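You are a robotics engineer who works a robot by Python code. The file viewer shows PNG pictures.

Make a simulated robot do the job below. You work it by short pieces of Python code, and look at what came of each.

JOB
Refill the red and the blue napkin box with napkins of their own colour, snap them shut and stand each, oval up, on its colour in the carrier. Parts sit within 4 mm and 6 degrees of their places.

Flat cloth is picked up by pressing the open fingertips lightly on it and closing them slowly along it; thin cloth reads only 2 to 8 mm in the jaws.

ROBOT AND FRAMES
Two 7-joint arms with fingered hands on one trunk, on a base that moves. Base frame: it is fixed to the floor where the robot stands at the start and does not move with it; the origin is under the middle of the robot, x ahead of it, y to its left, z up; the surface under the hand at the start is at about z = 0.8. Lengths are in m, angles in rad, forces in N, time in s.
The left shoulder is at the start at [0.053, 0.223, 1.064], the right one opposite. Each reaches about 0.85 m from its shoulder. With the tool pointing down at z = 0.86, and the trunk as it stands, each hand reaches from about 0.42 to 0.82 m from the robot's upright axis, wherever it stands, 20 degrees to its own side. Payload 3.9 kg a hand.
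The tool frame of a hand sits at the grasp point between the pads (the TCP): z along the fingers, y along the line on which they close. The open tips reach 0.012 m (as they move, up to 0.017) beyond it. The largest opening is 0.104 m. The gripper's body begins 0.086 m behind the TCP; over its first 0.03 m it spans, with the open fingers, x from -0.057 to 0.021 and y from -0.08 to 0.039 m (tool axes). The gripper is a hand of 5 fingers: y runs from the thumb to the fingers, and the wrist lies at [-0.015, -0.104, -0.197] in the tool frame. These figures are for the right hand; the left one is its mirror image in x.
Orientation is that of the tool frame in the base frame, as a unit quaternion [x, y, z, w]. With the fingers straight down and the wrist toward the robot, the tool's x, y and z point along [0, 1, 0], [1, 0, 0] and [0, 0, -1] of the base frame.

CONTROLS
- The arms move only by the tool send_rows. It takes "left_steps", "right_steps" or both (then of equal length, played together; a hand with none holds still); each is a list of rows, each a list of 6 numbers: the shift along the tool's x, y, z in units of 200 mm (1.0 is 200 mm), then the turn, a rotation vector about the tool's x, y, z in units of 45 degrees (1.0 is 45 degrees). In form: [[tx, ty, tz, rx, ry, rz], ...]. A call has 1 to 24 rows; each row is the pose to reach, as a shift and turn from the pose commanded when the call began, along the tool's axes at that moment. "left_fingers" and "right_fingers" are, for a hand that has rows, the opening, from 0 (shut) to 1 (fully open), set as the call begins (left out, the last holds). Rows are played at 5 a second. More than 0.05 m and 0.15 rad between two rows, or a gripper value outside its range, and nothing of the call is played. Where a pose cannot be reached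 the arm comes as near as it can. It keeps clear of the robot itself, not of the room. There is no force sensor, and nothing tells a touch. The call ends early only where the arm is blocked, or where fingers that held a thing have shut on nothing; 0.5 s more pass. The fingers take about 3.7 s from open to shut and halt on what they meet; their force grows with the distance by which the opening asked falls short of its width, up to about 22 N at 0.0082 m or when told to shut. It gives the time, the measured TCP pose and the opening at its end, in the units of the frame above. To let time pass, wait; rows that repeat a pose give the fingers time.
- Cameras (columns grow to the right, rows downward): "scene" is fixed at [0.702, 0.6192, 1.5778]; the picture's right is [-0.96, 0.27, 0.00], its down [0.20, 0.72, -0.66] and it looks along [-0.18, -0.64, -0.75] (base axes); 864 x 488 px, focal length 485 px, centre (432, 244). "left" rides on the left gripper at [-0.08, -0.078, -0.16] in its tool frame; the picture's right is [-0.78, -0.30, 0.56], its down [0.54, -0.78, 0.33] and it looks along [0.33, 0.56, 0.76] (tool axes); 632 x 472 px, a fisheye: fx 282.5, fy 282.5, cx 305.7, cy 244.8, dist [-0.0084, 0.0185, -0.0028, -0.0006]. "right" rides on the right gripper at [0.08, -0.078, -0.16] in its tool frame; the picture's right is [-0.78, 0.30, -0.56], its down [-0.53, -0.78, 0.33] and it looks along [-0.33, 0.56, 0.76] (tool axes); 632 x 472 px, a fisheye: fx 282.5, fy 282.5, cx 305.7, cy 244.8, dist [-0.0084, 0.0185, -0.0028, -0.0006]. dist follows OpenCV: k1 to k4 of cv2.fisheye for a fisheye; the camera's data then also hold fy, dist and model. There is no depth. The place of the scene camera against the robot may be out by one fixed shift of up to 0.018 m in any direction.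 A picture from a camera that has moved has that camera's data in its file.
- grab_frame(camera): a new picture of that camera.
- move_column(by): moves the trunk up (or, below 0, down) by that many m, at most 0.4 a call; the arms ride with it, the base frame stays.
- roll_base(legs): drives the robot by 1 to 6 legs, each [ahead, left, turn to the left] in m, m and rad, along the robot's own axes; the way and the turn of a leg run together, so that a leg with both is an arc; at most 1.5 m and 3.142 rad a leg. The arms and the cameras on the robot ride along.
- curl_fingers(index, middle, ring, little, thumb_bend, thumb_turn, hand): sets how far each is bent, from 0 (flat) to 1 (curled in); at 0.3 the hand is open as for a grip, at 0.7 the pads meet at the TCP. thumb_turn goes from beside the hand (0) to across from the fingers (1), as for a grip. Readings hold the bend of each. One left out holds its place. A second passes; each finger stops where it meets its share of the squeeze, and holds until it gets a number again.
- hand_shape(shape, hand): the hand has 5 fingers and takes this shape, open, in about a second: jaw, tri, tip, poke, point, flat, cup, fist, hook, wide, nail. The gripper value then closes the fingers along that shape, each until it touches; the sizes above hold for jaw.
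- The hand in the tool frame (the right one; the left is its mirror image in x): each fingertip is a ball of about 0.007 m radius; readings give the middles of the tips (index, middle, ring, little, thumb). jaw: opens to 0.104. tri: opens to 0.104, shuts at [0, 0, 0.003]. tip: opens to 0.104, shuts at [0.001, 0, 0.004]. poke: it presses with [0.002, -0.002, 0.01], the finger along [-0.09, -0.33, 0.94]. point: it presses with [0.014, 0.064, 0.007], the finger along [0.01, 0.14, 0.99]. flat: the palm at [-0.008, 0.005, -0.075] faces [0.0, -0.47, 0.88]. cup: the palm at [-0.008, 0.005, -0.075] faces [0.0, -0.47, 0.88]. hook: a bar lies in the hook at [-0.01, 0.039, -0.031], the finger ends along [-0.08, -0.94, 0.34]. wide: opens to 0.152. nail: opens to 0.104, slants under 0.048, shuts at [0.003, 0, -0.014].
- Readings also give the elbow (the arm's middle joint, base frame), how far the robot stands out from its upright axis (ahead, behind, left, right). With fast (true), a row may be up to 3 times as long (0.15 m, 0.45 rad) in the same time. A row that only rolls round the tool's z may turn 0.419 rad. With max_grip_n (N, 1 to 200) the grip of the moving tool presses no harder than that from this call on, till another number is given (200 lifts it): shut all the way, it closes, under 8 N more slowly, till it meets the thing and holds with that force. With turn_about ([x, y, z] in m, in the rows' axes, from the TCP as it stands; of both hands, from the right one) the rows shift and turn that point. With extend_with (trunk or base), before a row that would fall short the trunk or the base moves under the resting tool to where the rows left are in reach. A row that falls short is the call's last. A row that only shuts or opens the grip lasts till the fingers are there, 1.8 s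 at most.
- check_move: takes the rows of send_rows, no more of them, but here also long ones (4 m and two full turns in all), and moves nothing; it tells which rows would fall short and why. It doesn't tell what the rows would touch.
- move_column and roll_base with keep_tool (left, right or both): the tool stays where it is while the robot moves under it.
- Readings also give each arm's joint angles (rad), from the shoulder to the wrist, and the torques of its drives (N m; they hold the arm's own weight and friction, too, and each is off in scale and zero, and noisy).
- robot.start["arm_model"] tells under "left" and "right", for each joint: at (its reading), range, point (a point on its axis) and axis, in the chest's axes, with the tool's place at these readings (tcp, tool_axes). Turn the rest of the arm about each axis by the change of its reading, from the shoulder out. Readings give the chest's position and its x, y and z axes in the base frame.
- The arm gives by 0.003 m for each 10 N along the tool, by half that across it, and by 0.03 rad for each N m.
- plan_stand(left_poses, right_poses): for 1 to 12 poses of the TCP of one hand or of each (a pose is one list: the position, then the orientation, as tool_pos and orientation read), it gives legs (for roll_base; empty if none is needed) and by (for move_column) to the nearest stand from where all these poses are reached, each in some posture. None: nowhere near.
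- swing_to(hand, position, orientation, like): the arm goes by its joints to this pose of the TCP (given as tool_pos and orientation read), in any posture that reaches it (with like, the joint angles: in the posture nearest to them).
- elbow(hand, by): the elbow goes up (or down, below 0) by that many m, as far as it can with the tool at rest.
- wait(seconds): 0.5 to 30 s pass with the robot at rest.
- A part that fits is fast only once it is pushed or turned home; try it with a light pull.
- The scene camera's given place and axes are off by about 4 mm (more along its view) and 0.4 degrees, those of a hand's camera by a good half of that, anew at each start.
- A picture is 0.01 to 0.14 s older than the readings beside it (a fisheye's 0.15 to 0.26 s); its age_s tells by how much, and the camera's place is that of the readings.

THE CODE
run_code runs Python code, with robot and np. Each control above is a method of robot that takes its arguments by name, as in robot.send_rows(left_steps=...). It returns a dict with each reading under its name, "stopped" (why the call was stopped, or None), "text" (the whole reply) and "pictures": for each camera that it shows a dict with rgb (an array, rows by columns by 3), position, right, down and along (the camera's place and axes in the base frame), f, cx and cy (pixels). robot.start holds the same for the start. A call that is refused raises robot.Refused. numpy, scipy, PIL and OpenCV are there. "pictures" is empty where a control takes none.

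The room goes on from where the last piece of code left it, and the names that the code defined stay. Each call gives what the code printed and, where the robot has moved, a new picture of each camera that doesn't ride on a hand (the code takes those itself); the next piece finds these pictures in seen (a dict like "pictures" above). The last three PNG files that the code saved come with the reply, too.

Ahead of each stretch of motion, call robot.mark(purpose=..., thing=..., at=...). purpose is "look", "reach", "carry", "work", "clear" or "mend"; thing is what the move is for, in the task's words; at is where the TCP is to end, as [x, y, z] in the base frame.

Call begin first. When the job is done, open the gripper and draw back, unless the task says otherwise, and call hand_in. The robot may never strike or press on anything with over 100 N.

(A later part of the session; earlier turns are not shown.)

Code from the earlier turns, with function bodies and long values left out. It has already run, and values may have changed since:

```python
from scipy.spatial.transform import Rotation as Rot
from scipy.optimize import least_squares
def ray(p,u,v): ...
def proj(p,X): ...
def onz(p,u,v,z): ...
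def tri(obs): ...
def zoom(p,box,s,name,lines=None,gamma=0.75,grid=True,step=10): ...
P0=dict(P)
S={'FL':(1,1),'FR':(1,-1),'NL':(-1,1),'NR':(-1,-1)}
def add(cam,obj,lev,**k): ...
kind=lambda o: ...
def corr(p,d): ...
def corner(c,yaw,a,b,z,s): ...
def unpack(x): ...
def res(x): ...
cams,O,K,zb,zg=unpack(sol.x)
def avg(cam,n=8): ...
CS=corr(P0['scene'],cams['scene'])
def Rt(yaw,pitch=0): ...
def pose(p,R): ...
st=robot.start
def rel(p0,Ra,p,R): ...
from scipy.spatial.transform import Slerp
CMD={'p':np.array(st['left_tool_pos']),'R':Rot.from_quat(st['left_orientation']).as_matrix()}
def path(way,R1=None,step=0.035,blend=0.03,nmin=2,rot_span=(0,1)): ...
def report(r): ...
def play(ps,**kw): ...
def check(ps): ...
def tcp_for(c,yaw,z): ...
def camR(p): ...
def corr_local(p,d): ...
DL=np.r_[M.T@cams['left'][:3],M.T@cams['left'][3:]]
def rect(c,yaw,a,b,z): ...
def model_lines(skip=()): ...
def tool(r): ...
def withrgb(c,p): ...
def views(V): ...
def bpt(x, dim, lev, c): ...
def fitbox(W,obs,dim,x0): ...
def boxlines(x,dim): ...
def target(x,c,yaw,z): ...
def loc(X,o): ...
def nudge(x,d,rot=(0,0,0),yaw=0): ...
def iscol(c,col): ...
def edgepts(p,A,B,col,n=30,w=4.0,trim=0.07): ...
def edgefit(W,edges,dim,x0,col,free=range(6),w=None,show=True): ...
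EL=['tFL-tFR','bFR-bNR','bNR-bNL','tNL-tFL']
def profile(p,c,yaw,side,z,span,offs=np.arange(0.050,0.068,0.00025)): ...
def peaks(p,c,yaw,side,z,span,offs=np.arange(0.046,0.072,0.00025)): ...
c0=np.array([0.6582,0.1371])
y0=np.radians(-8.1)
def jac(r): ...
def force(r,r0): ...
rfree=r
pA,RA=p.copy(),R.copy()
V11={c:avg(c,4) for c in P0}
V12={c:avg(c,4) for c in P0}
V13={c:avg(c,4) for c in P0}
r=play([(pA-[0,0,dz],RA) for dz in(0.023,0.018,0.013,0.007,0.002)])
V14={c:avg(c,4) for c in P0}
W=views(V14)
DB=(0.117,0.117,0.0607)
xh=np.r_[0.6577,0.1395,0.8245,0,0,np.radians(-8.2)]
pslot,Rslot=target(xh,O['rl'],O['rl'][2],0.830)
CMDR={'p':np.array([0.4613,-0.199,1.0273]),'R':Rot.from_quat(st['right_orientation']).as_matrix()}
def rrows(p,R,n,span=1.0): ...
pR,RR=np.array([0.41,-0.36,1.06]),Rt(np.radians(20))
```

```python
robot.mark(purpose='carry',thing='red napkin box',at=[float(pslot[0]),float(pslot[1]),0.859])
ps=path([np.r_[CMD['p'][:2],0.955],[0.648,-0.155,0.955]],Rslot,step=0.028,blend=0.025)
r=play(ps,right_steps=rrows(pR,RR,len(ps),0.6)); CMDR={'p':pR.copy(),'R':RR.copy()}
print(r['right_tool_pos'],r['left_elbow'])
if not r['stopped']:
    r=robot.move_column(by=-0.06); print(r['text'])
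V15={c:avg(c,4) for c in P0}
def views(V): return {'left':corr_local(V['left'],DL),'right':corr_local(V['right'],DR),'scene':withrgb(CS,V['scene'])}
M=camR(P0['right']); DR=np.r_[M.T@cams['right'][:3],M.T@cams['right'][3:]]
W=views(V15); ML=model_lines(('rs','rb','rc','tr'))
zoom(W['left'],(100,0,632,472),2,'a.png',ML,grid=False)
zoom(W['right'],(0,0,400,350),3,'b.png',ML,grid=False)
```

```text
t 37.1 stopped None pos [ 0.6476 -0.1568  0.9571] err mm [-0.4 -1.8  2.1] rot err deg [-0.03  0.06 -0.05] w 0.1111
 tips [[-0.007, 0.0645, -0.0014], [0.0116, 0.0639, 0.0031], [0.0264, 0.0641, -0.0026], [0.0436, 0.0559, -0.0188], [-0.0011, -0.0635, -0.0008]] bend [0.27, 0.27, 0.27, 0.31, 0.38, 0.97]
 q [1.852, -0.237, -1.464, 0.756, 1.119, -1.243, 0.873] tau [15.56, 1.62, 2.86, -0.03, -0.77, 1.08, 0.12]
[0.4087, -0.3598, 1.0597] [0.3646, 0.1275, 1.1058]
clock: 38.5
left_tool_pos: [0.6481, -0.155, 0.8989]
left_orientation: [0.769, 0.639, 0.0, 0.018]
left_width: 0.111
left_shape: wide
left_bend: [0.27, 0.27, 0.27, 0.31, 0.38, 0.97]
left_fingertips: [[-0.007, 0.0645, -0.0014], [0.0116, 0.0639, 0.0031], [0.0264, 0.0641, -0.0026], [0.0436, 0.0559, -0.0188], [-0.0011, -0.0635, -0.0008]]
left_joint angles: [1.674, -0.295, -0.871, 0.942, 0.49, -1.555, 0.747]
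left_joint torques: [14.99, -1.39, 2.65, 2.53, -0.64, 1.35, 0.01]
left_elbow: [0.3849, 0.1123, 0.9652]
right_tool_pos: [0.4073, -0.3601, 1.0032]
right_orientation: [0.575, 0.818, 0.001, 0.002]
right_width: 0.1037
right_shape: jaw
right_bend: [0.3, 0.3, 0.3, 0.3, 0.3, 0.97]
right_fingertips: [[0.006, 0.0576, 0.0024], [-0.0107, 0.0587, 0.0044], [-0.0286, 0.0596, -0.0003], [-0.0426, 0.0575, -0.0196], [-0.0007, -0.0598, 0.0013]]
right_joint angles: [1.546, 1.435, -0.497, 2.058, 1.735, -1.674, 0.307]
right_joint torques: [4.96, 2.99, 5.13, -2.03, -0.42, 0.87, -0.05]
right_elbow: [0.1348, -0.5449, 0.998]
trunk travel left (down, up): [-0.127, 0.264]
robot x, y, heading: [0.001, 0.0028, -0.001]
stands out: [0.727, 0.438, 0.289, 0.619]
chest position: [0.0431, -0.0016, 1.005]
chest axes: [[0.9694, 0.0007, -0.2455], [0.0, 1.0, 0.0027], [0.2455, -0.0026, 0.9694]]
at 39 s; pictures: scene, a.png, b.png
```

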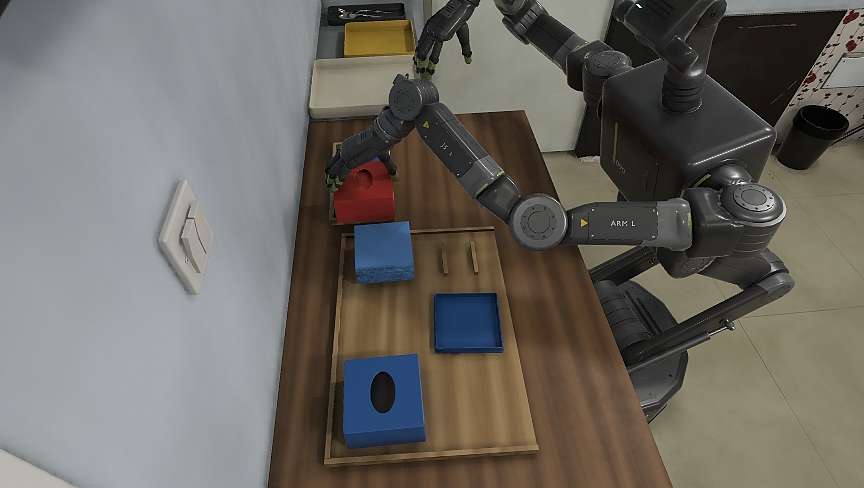

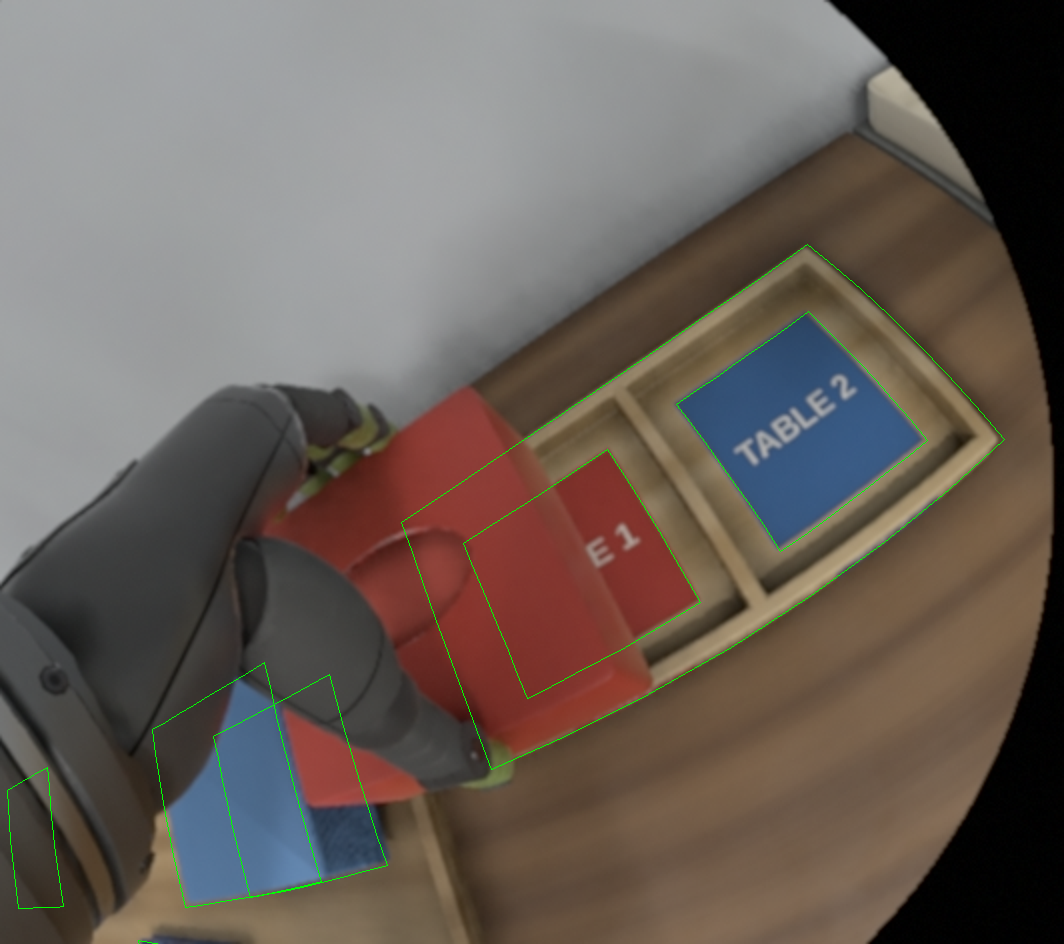

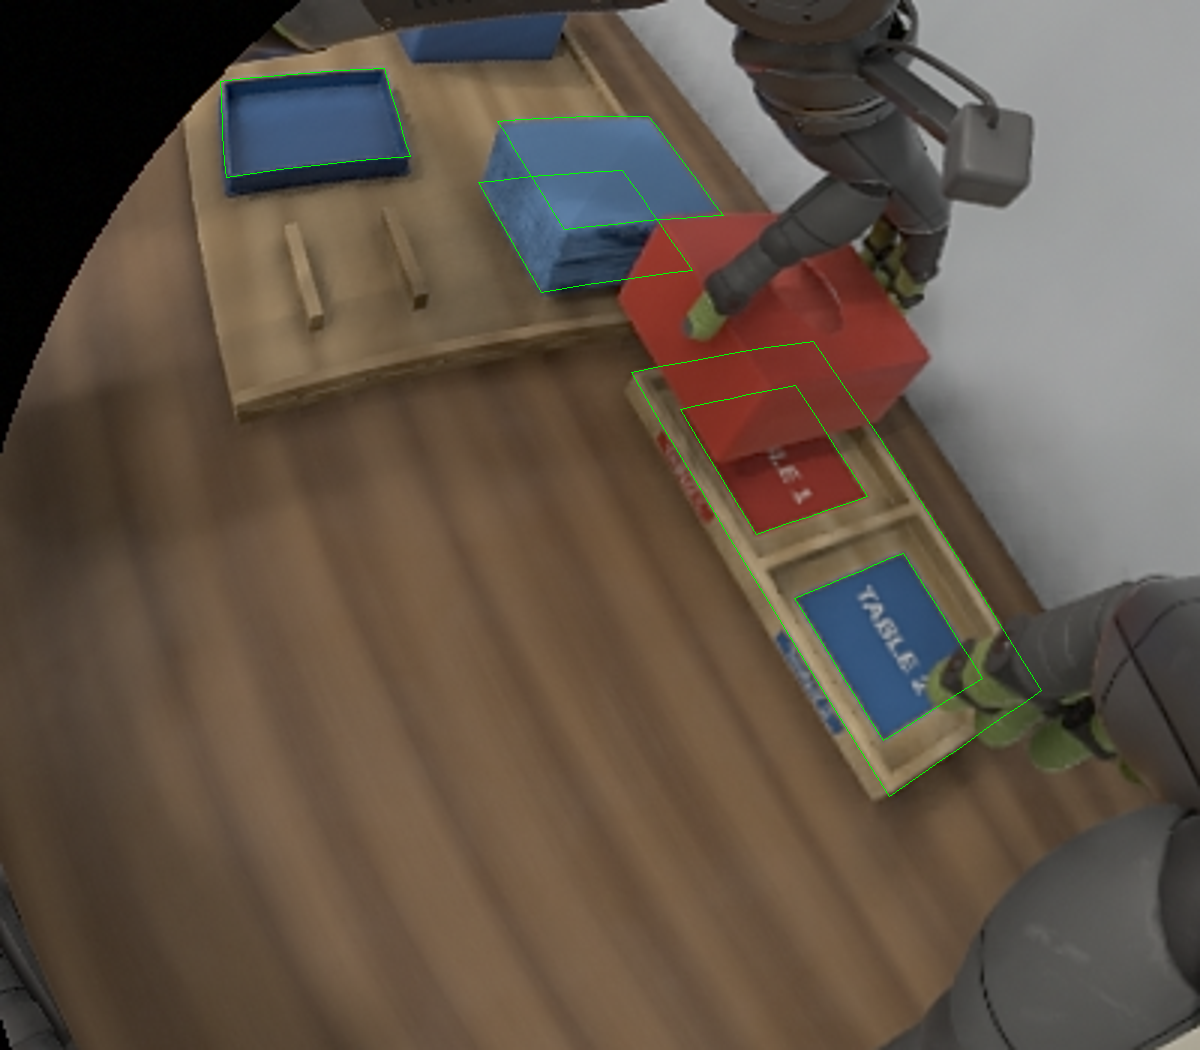

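```python
CMD['p']=np.array([0.648,-0.155,0.897]); report(r)
EC2={'left':EL+['bFR-tFR','bNL-tNL'],'scene':['bFL-bNL','tNL-tNR','tFL-tFR','bFL-tFL'],'right':['tFL-tNL','bNL-tNL','bNL-bNR','bFR-tFR','bNR-bFR']}
x=edgefit(W,EC2,DB,np.r_[0.6506,-0.147,0.849,0,0,O['rl'][2]],'r')
print('pocket R',peaks(W['left'],O['rl'],O['rl'][2],'R',.8221,(-.04,.04),np.arange(.055,.075,.00025)),'N',peaks(W['left'],O['rl'],O['rl'][2],'N',.8221,(-.05,-.02),np.arange(.055,.075,.00025)),'F',peaks(W['left'],O['rl'],O['rl'][2],'F',.8221,(-.05,-.02),np.arange(.055,.075,.00025)))
p,R=target(x,O['rl'],O['rl'][2],0.830); print(p)
ps=path([np.r_[p[:2],CMD['p'][2]-0.006],p],R,step=0.018,blend=0.02); check(ps+[(p-[0,0,0.024],R),(p+[0,0,0.03],R)])
```

```text
t 38.5 stopped None pos [ 0.6481 -0.155   0.8989] err mm [0.1 0.  1.9] rot err deg [-0.21 -0.08 -0.05] w 0.111
 tips [[-0.007, 0.0645, -0.0014], [0.0116, 0.0639, 0.0031], [0.0264, 0.0641, -0.0026], [0.0436, 0.0559, -0.0188], [-0.0011, -0.0635, -0.0008]] bend [0.27, 0.27, 0.27, 0.31, 0.38, 0.97]
 q [1.674, -0.295, -0.871, 0.942, 0.49, -1.555, 0.747] tau [14.99, -1.39, 2.65, 2.53, -0.64, 1.35, 0.01]
   left tFL tFR 6 0.33 1.35
   left bFR bNR 11 -0.29 0.87
   left bNR bNL 18 -0.62 0.35
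   left tNL tFL 9 0.8 0.35
   left bFR tFR 30 -0.12 0.51
   left bNL tNL 30 0.38 0.22
   scene bFL bNL 12 0.46 0.47
   scene tNL tNR 16 0.52 0.96
   scene tFL tFR 6 0.32 0.18
   scene bFL tFL 30 0.29 0.35
   right tFL tNL 18 0.51 0.34
   right bNL tNL 29 0.2 0.31
   right bNL bNR 30 -0.25 0.25
   right bFR tFR 14 -0.27 0.11
   right bNR bFR 12 -0.25 0.84
bottom centre [ 0.6492 -0.1481  0.8454] ypr [-10.01   1.17  -0.93]
pocket R [(59.0, 3.0), (61.8, 8.9), (68.8, 6.0)] N [(60.0, 13.1), (68.8, 11.0)] F [(61.5, 5.7), (69.5, 8.1)]
[ 0.6524 -0.2005  0.8814]
left hand would fall short: row 6 (row 6: the arm would meet the robot's body; short by 0.007 m and 0.0 rad; no clear posture reaches the last pose from here; it does with the base 0.1 m ahead and 0.0 to the left; it does with the tool turned by [-0.052, -0.262, 0.0] rad about the base axes; with extend_with the robot looks for a place from which the rows are in reach)
left fingertips at the last pose, as now bent (base frame): [[0.715, -0.218, 0.915], [0.717, -0.201, 0.91], [0.72, -0.185, 0.915], [0.714, -0.168, 0.932], [0.589, -0.191, 0.908]]
at 39 s; pictures: scene
```

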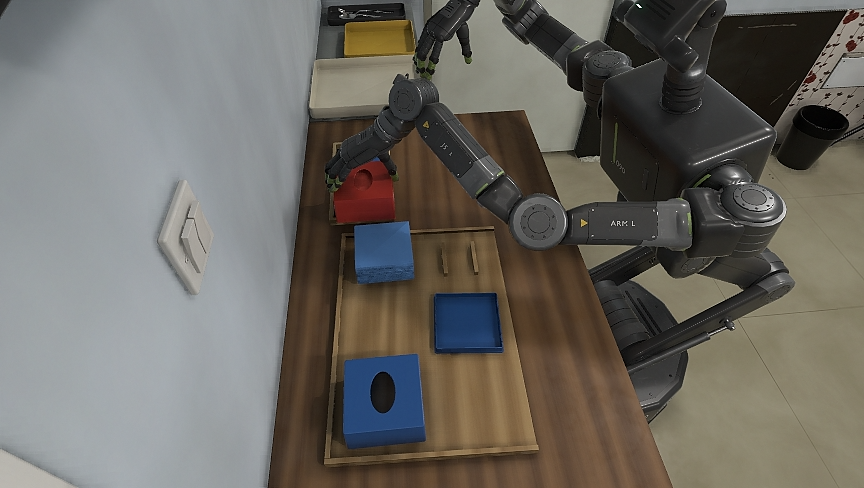

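```python
def fk(q,cp,C,AM=AM):
    q=np.array(q)-AM['at']; pts=np.array(AM['point']); ax=np.array(AM['axis']); tcp=np.array(AM['tcp']); T=np.array(AM['tool_axes'])
    for i in range(7):
        Rj=Rot.from_rotvec(ax[i]/np.linalg.norm(ax[i])*q[i]); o=pts[i].copy()
        if i<6: pts[i+1:]=o+Rj.apply(pts[i+1:]-o); ax[i+1:]=Rj.apply(ax[i+1:])
        tcp=o+Rj.apply(tcp-o); T=Rj.apply(T)
    return cp+C@tcp,C@T.T,cp+C@pts[3]
cp=np.array(r['chest position']); C=np.array(r['chest axes']).T; q0=np.array(r['left_joint angles'])
off=np.array(r['left_tool_pos'])-fk(q0,cp,C)[0]; print(off)
def minq2(pt,R,cp,C):
    def f(q):
        a,b,_=fk(q,cp,C); return np.r_[(a+off-pt)*1000,Rot.from_matrix(b@R.T).as_rotvec()*300,(q[1]-0)*1.0]
    s=least_squares(f,q0); return s.x.round(3),s.fun[:3].round(1),fk(s.x,cp,C)[2]
for dz in(0.03,0.012,0,-0.022): print(dz,minq2(p+[0,0,dz],R,cp,C))
for k in(0.5,1.0):
    print('lower',k*0.06,minq2(p,R,cp+k*np.array([0.028,0,-0.064]),Rot.from_euler('y',k*0.097).as_matrix()@C))
for dy in(0.003,0.006,0.009,0.012):
    print(dy,end=' '); print(robot.check_move(left_steps=[rel(CMD['p'],CMD['R'],pp,RR_) for pp,RR_ in ps+[(p-[0,dy,0],R)]])['text'].split('\n')[0][:150])
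```

```text
[ 0.0018 -0.0015 -0.001 ]
0.03 (array([ 2.049, -0.377, -1.57 ,  0.635,  1.241, -1.235,  0.907]), array([-0.,  0., -0.]), array([0.3693, 0.0824, 1.0645]))
0.012 (array([ 2.011, -0.364, -1.57 ,  0.671,  1.199, -1.225,  0.937]), array([-0.,  0., -0.]), array([0.3734, 0.0863, 1.054 ]))
0 (array([ 1.986, -0.357, -1.57 ,  0.69 ,  1.171, -1.218,  0.954]), array([-0.,  0., -0.]), array([0.3757, 0.0884, 1.0468]))
-0.022 (array([ 1.94 , -0.348, -1.57 ,  0.717,  1.121, -1.204,  0.981]), array([-0.,  0., -0.]), array([0.379 , 0.0913, 1.0331]))
lower 0.03 (array([ 2.112, -0.338, -1.571,  0.744,  1.232, -1.265,  0.974]), array([-0.,  0., -0.]), array([0.3869, 0.0941, 1.0362]))
lower 0.06 (array([ 2.239, -0.328, -1.57 ,  0.771,  1.3  , -1.305,  0.98 ]), array([-0.,  0., -0.]), array([0.3948, 0.097 , 1.0257]))
0.003 every row is in reach
0.006 every row is in reach
0.009 left hand would fall short: row 5 (row 5: joint 2 at its end (1 is at the shoulder); short by 0.004 m and 0.0 rad; no clear posture reaches the last p
0.012 left hand would fall short: row 5 (row 5: joint 2 at its end (1 is at the shoulder); short by 0.008 m and 0.0 rad; no clear posture reaches the last p
at 39 s; pictures: scene
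```

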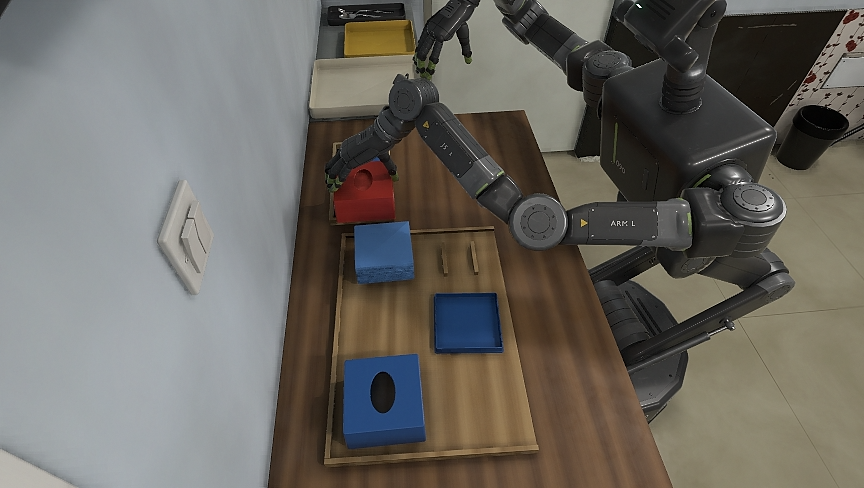

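```python
ps=path([np.r_[p[0],p[1]+0.008,CMD['p'][2]-0.008],p],R,step=0.012,blend=0.02)
r=play(ps); print(r['left_elbow'],r['chest position'])
V16={c:avg(c,4) for c in P0}; W=views(V16)
x=edgefit(W,EC2,DB,np.r_[O['rl'][:2],0.830,0,0,O['rl'][2]],'r',show=False); print(loc(x[:3],'rl'))
of=np.arange(.050,.075,.00025)
for side,sps in(('R',[(-.05,-.02),(.02,.05)]),('N',[(-.05,-.03),(-.02,0)])):
    print(side,'at wall z',[peaks(W['left'],O['rl'],O['rl'][2],side,.8221,s,of) for s in sps]); print(side,'at box z',[peaks(W['left'],O['rl'],O['rl'][2],side,x[2],s,of) for s in sps])
zoom(W['left'],(230,150,480,430),5,'a.png')
zoom(W['right'],(180,60,340,230),7,'b.png')
zoom(W['scene'],(310,130,420,240),9,'c.png')
```

```text
t 40.5 stopped None pos [ 0.6519 -0.2029  0.8797] err mm [-0.5 -2.4 -1.7] rot err deg [-0.07  0.02 -0.03] w 0.111
 tips [[-0.007, 0.0645, -0.0014], [0.0116, 0.0639, 0.0031], [0.0264, 0.0641, -0.0026], [0.0436, 0.0559, -0.0188], [-0.0011, -0.0635, -0.0008]] bend [0.27, 0.27, 0.27, 0.31, 0.38, 0.97]
 q [1.805, -0.403, -1.121, 0.679, 0.688, -1.365, 0.834] tau [15.79, -0.45, 2.05, 2.19, -0.95, 1.22, 0.06]
[0.3742, 0.0789, 1.0005] [0.0434, -0.0019, 1.005]
bottom centre [ 0.6565 -0.194   0.8306] ypr [-9.5  -1.42 -0.38]
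[  1.9  -0.8 830.6]
R at wall z [[(59.0, 5.0), (62.8, 4.4), (65.8, 1.3), (69.8, 3.2), (72.5, 2.2)], [(58.3, 5.0), (62.0, 4.9), (69.5, 2.6), (72.3, 1.7)]]
R at box z [[(60.3, 5.2), (63.8, 4.6), (66.8, 1.4), (70.5, 3.2), (73.3, 2.2)], [(59.5, 5.0), (63.0, 4.9), (70.3, 2.9), (73.0, 1.7)]]
N at wall z [[(56.0, 13.0), (59.5, 11.5), (65.0, 4.1), (68.0, 12.4)], [(56.0, 12.3), (59.5, 11.7), (65.3, 3.6), (68.0, 10.8)]]
N at box z [[(57.0, 13.5), (60.5, 11.8), (65.8, 4.2), (68.8, 12.7)], [(57.3, 12.7), (60.5, 12.0), (66.0, 3.7), (68.8, 10.9)]]
at 41 s; pictures: scene, a.png, b.png, c.png
```

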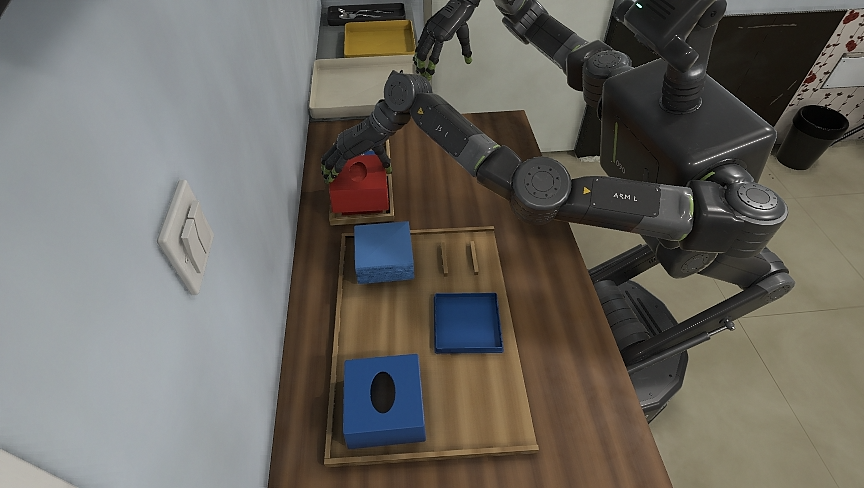

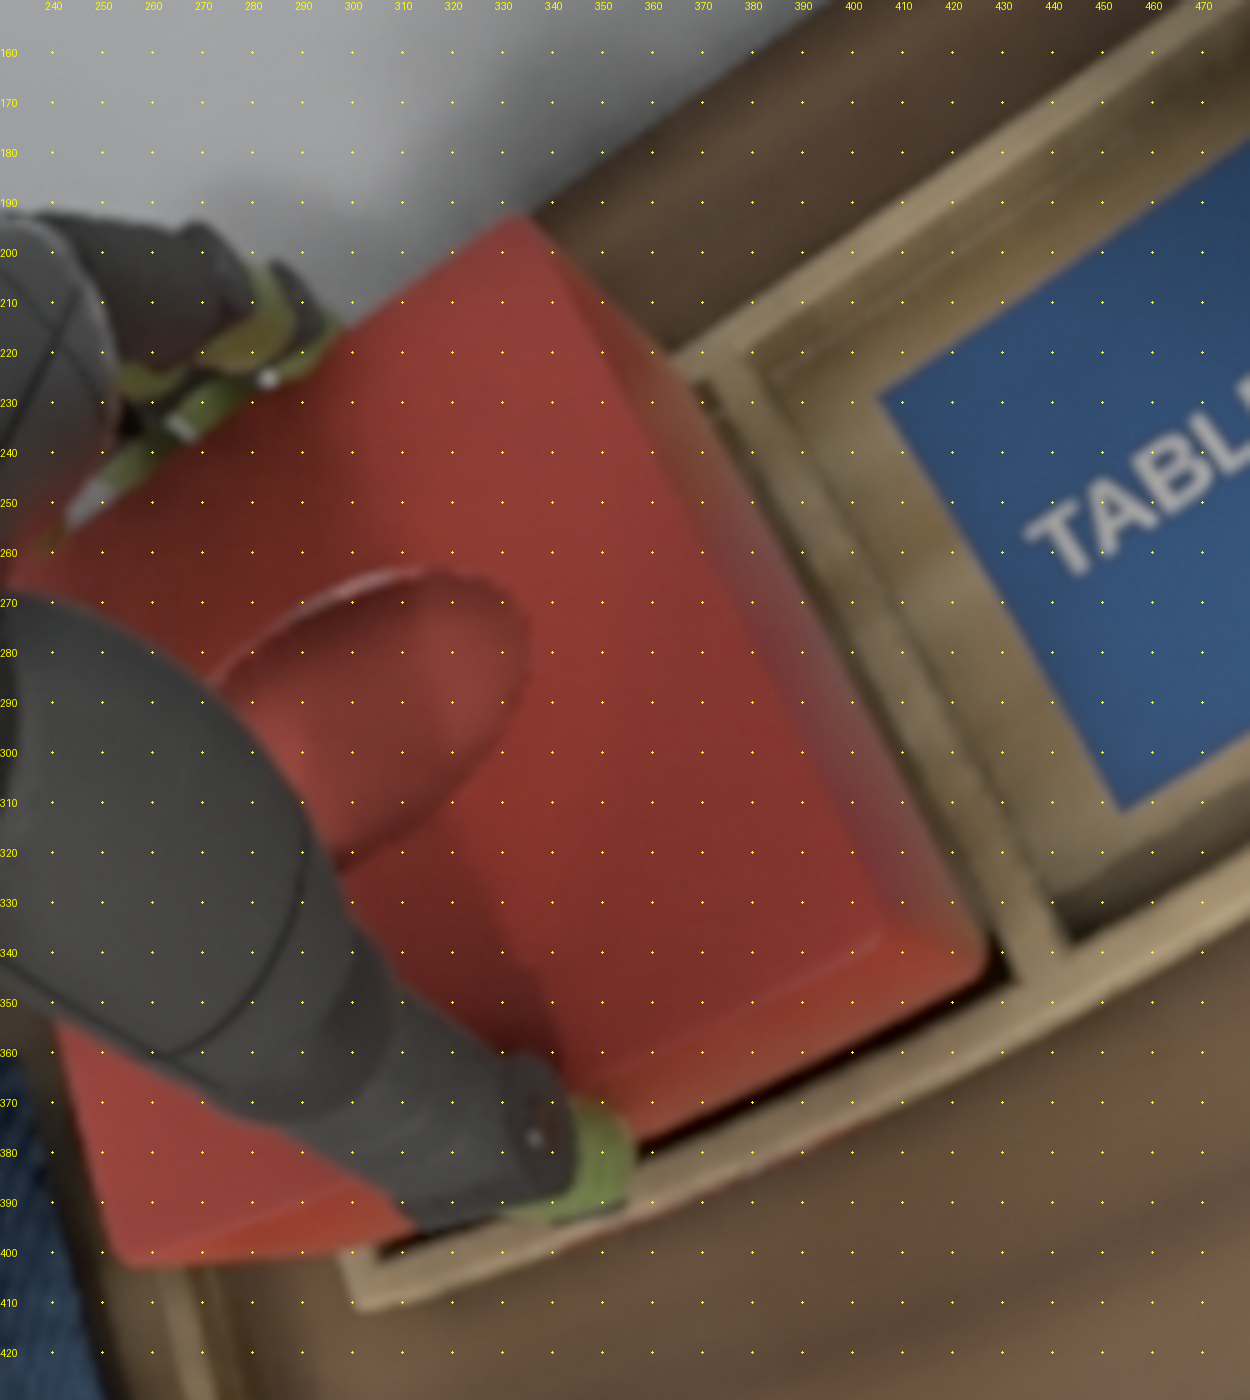

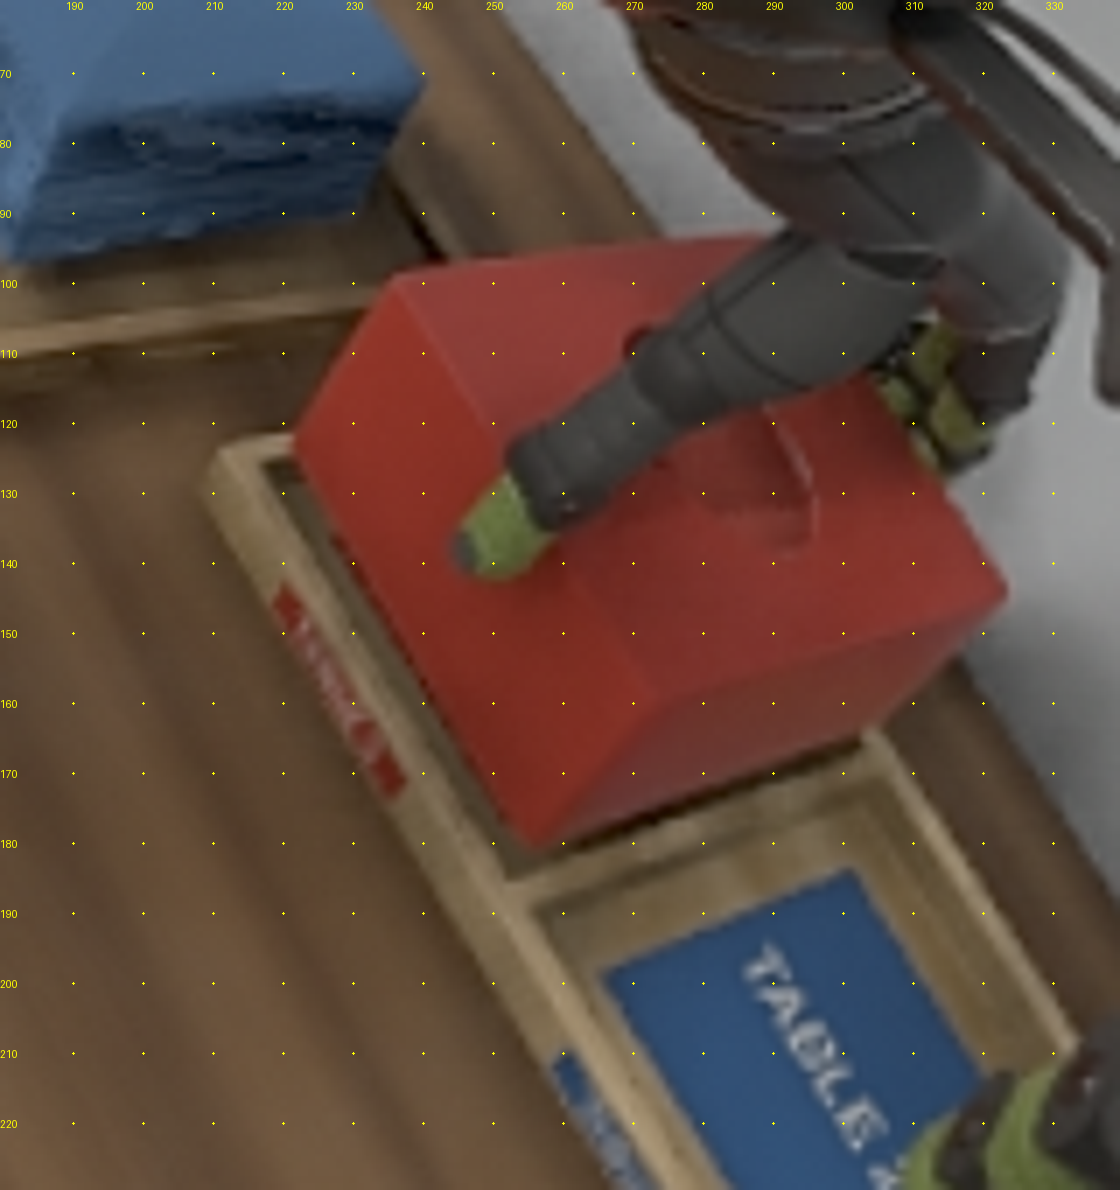

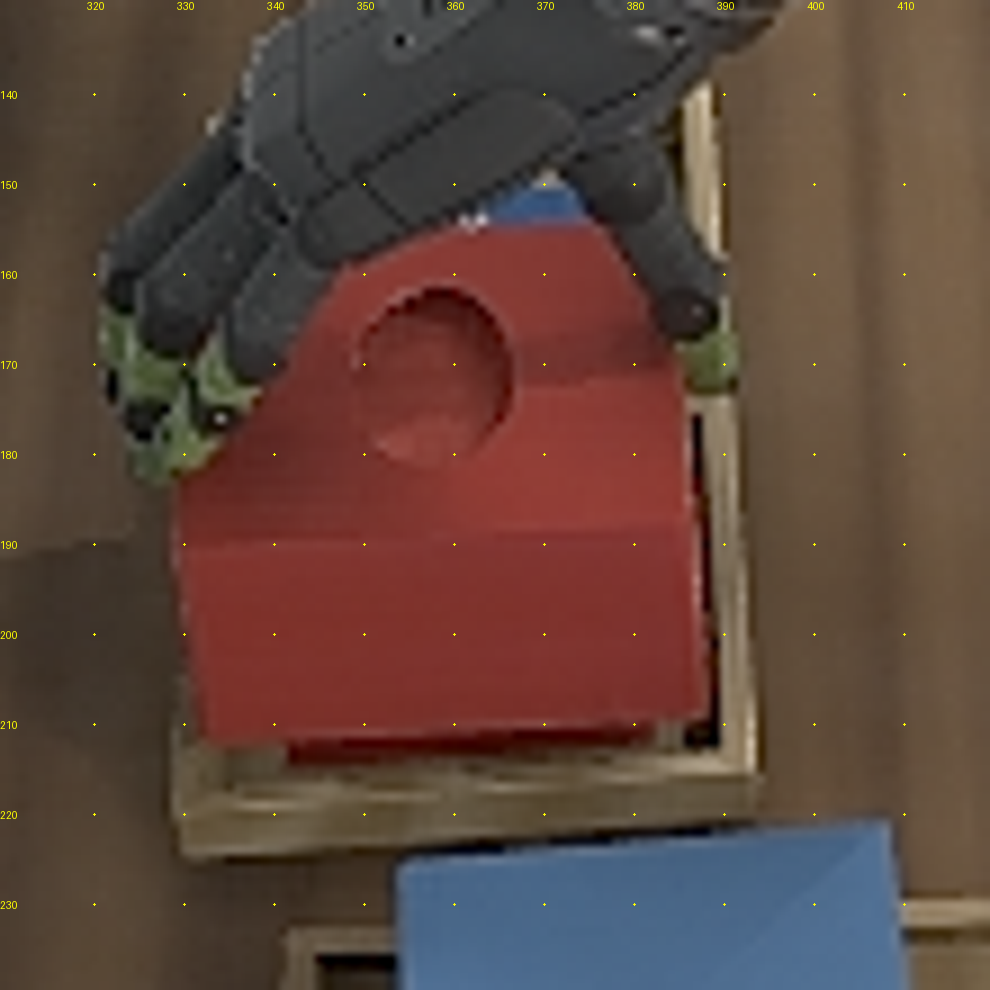

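```python
rfree=r
p,R=nudge(x,[-0.0004,0.0003,0],(0.2,0.8,0),O['rl'][2])
r=play([(p-[0,0,dz],R) for dz in(0.002,0.005,0.009,0.013,0.017,0.020,0.022)]); print(force(r,rfree))
V17={c:avg(c,4) for c in P0}; W=views(V17)
zoom(W['left'],(230,150,480,430),5,'a.png')
zoom(W['right'],(180,60,340,230),7,'b.png')
zoom(W['scene'],(310,130,420,240),9,'c.png')
```

```text
t 42.4 stopped None pos [ 0.6508 -0.2038  0.8634] err mm [-1.9 -3.4  4. ] rot err deg [-0.11 -0.2   0.14] w 0.1117
 tips [[-0.0068, 0.0648, -0.0017], [0.0113, 0.0628, 0.0014], [0.0271, 0.0645, -0.0028], [0.0436, 0.0559, -0.0188], [-0.0011, -0.0635, -0.0008]] bend [0.27, 0.27, 0.27, 0.31, 0.38, 0.97]
 q [1.89, -0.379, -1.412, 0.665, 0.977, -1.264, 0.92] tau [11.17, 1.88, 1.48, -0.83, -0.59, -0.15, -0.09]
[ 2.   3.4 -8. ]
at 42 s; pictures: scene, a.png, b.png, c.png
```

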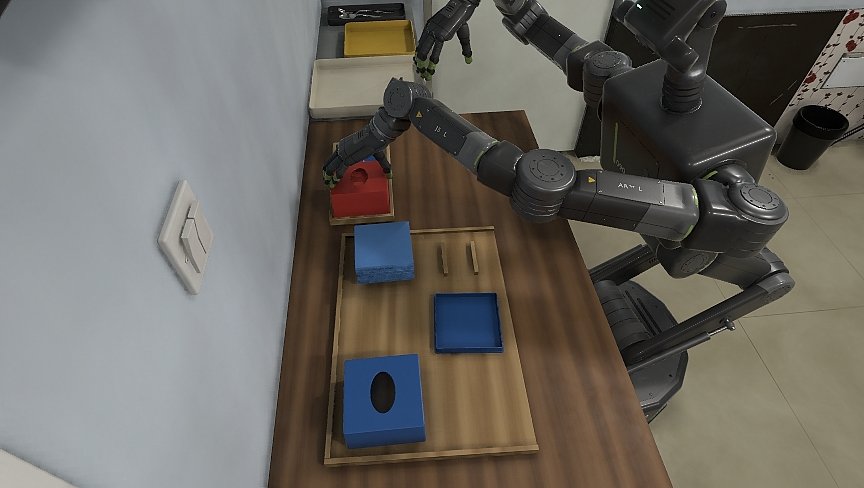

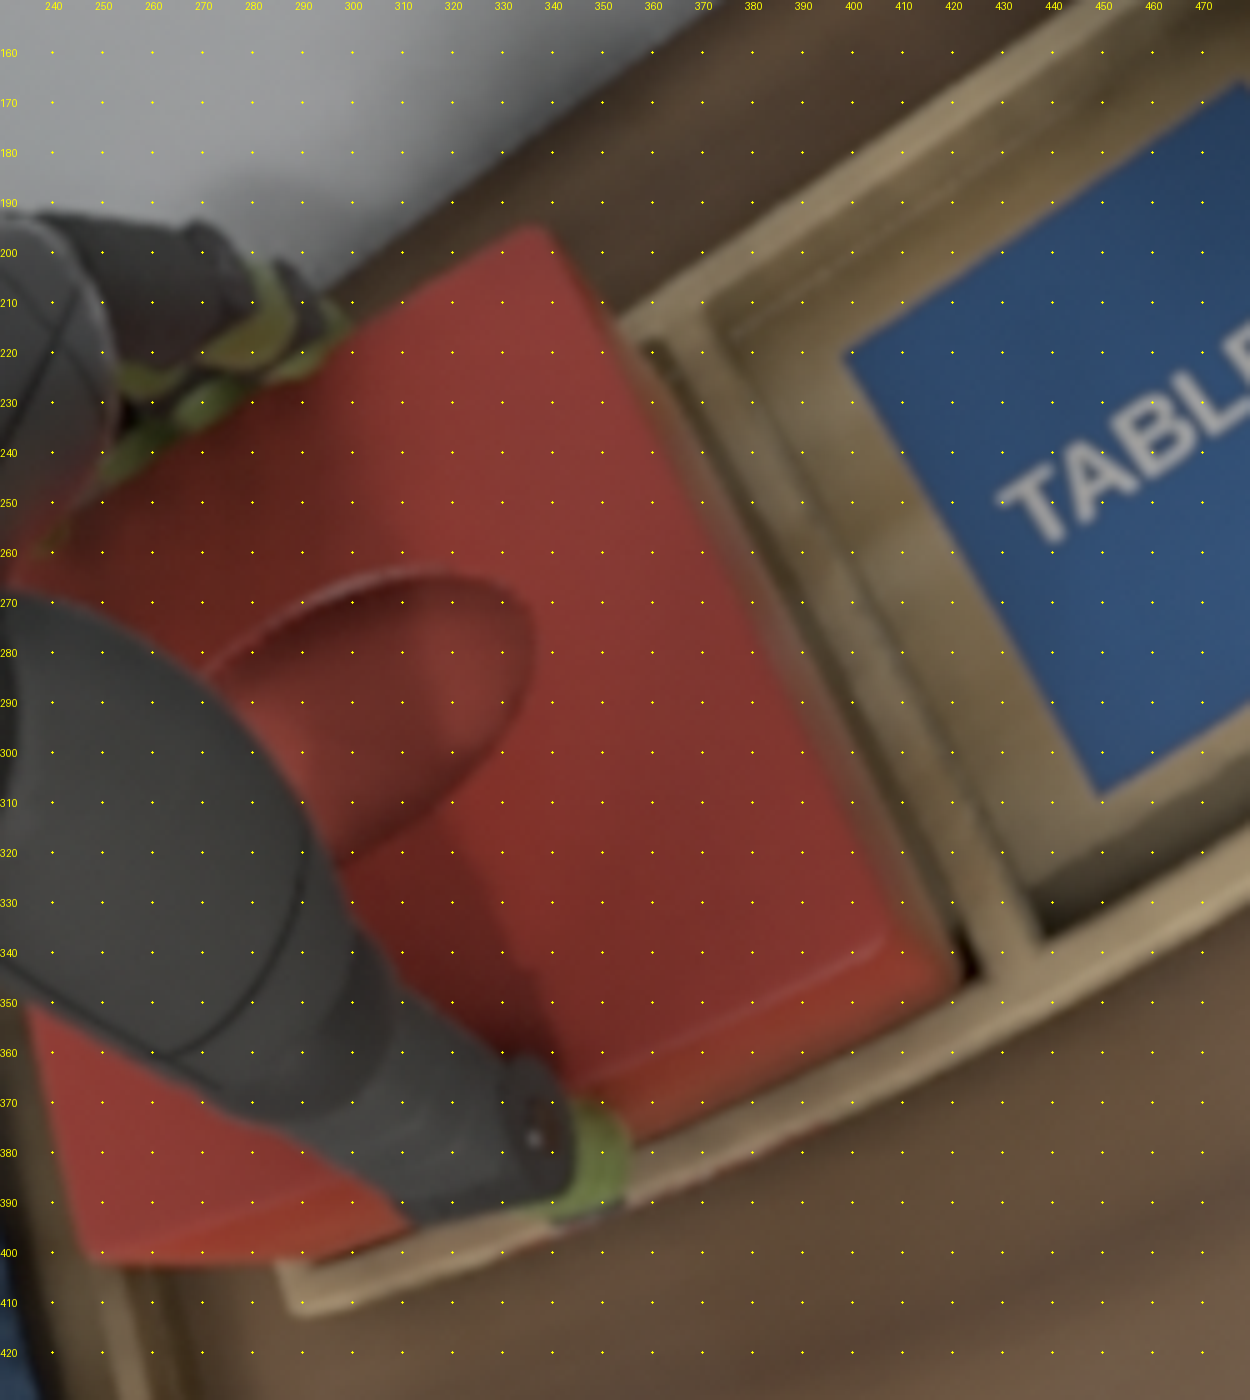

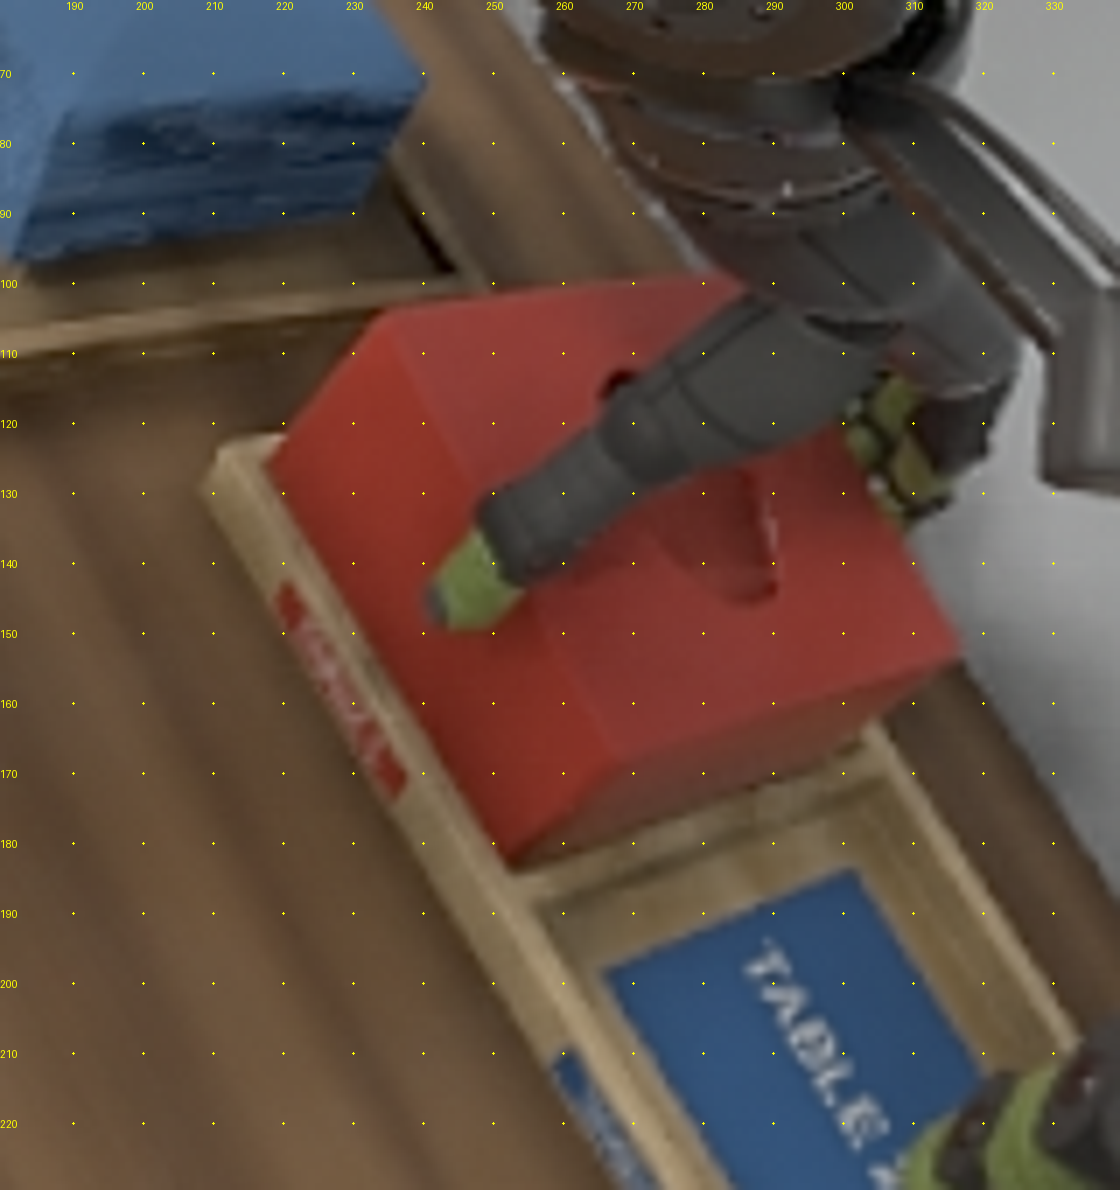

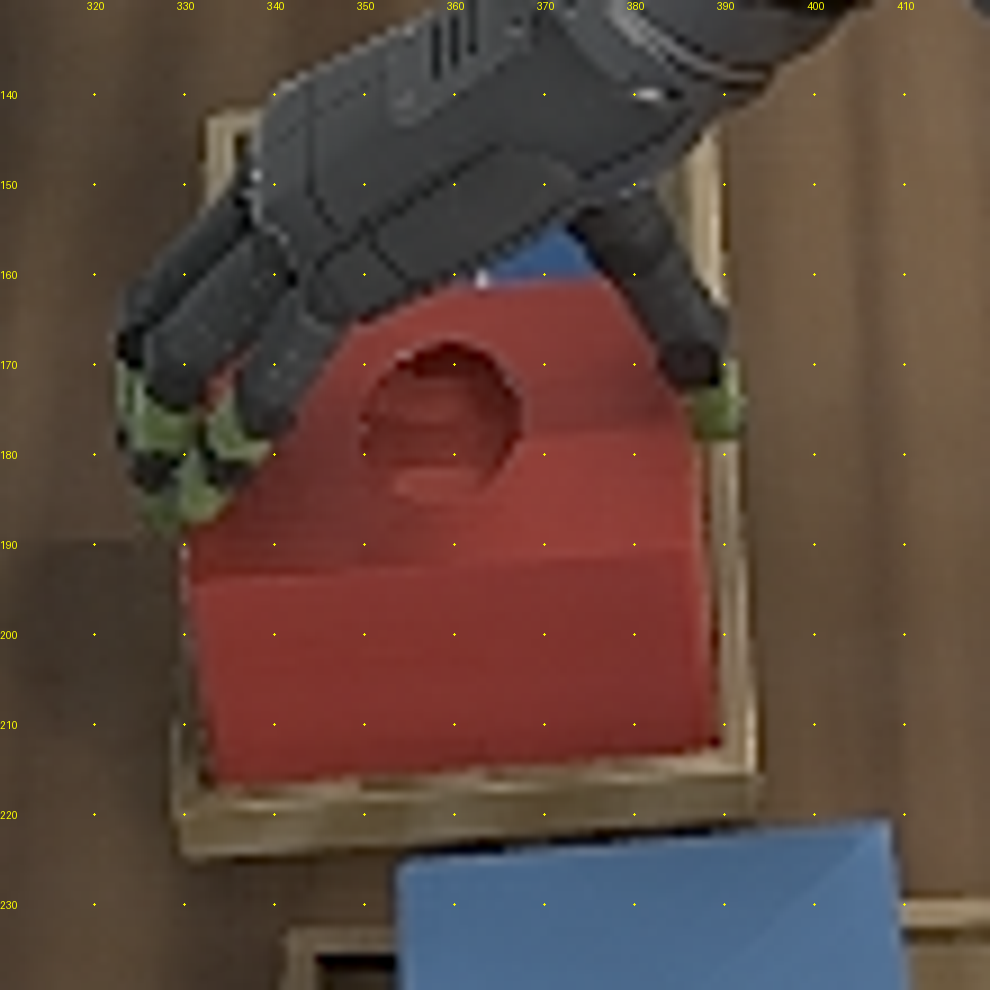

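```python
ob={'left':dict(tFR=(337.3,193),tNR=(406.5,337.5),tNL=(247.5,403),bNR=(423,345.5),bNL=(290,401.5)),
'right':dict(tNL=(234.5,103.5),tFR=(317.3,152),tNR=(267.5,168),bNL=(217.3,126.3),bNR=(252,184)),
'scene':dict(tFL=(330,194.5),tNL=(387.7,190),bFL=(333,217),bNL=(389.5,212.7))}
x=fitbox(W,ob,DB,np.r_[O['rl'][:2],0.816,0.1,0,-.16]); print(loc(x[:3],'rl'))
x=edgefit(W,{'left':['tFL-tFR','tNL-tFL','bNL-tNL'],'scene':['tFR-tNR','tNL-tNR','bFL-tFL','bFL-bNL'],'right':['tFL-tNL','bNL-tNL','tFL-tFR']},DB,x,'r',show=False)
for k in S: print(k,loc(bpt(x,DB,'b',k),'rl'),loc(bpt(x,DB,'t',k),'rl'))
for nm,V,pts in(('V16',V16,[(371.5,225),(433.5,346.5),(305,402)]),('V17',V17,[(362,216.5),(427,346),(291.5,403)])):
    print(nm,[loc(onz(views(V)['left'],*uv,.8221),'rl') for uv in pts])
zoom(W['left'],(230,180,450,430),5,'a.png',boxlines(x,DB)+[rect(O['rl'],O['rl'][2],.122,.122,.8221)],grid=False)
zoom(W['left'],(260,370,340,425),14,'b.png',gamma=.6)
zoom(W['right'],(200,100,330,200),10,'c.png',gamma=.6)
```

```text
bottom centre [ 0.6559 -0.1903  0.815 ] yaw,pitch,roll [-9.59  0.91  5.53] rms 1.56
[-1.7 -1.4  1.6 -0.1 -4.6  0.5 -1.3  2.2  0.8  0.4 -0.6  0.7  0.8  1.6  1.3  0.7  0.6  0.2 -3.1  2.1 -1.5  0.7 -2.2  0.7  0.3  0.8 -1.5  0.5]
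[  0.7   2.7 815. ]
bottom centre [ 0.6558 -0.1899  0.8143] ypr [-10.19   0.87   6.17]
FL [ 59.6  60.8 819.6] [ 60.5  54.2 880. ]
FR [ 58.4 -55.5 807.1] [ 59.3 -62.1 867.4]
NL [-57.3  61.8 821.4] [-56.5  55.3 881.8]
NR [-58.6 -54.5 808.9] [-57.7 -61.  869.2]
V16 [array([ 62.4, -62.1, 822.1]), array([-59.9, -61.6, 822.1]), array([-59.4,  60.3, 822.1])]
V17 [array([ 61.8, -62.4, 822.1]), array([-60. , -61.4, 822.1]), array([-59. ,  60. , 822.1])]
at 42 s; pictures: a.png, b.png, c.png
```

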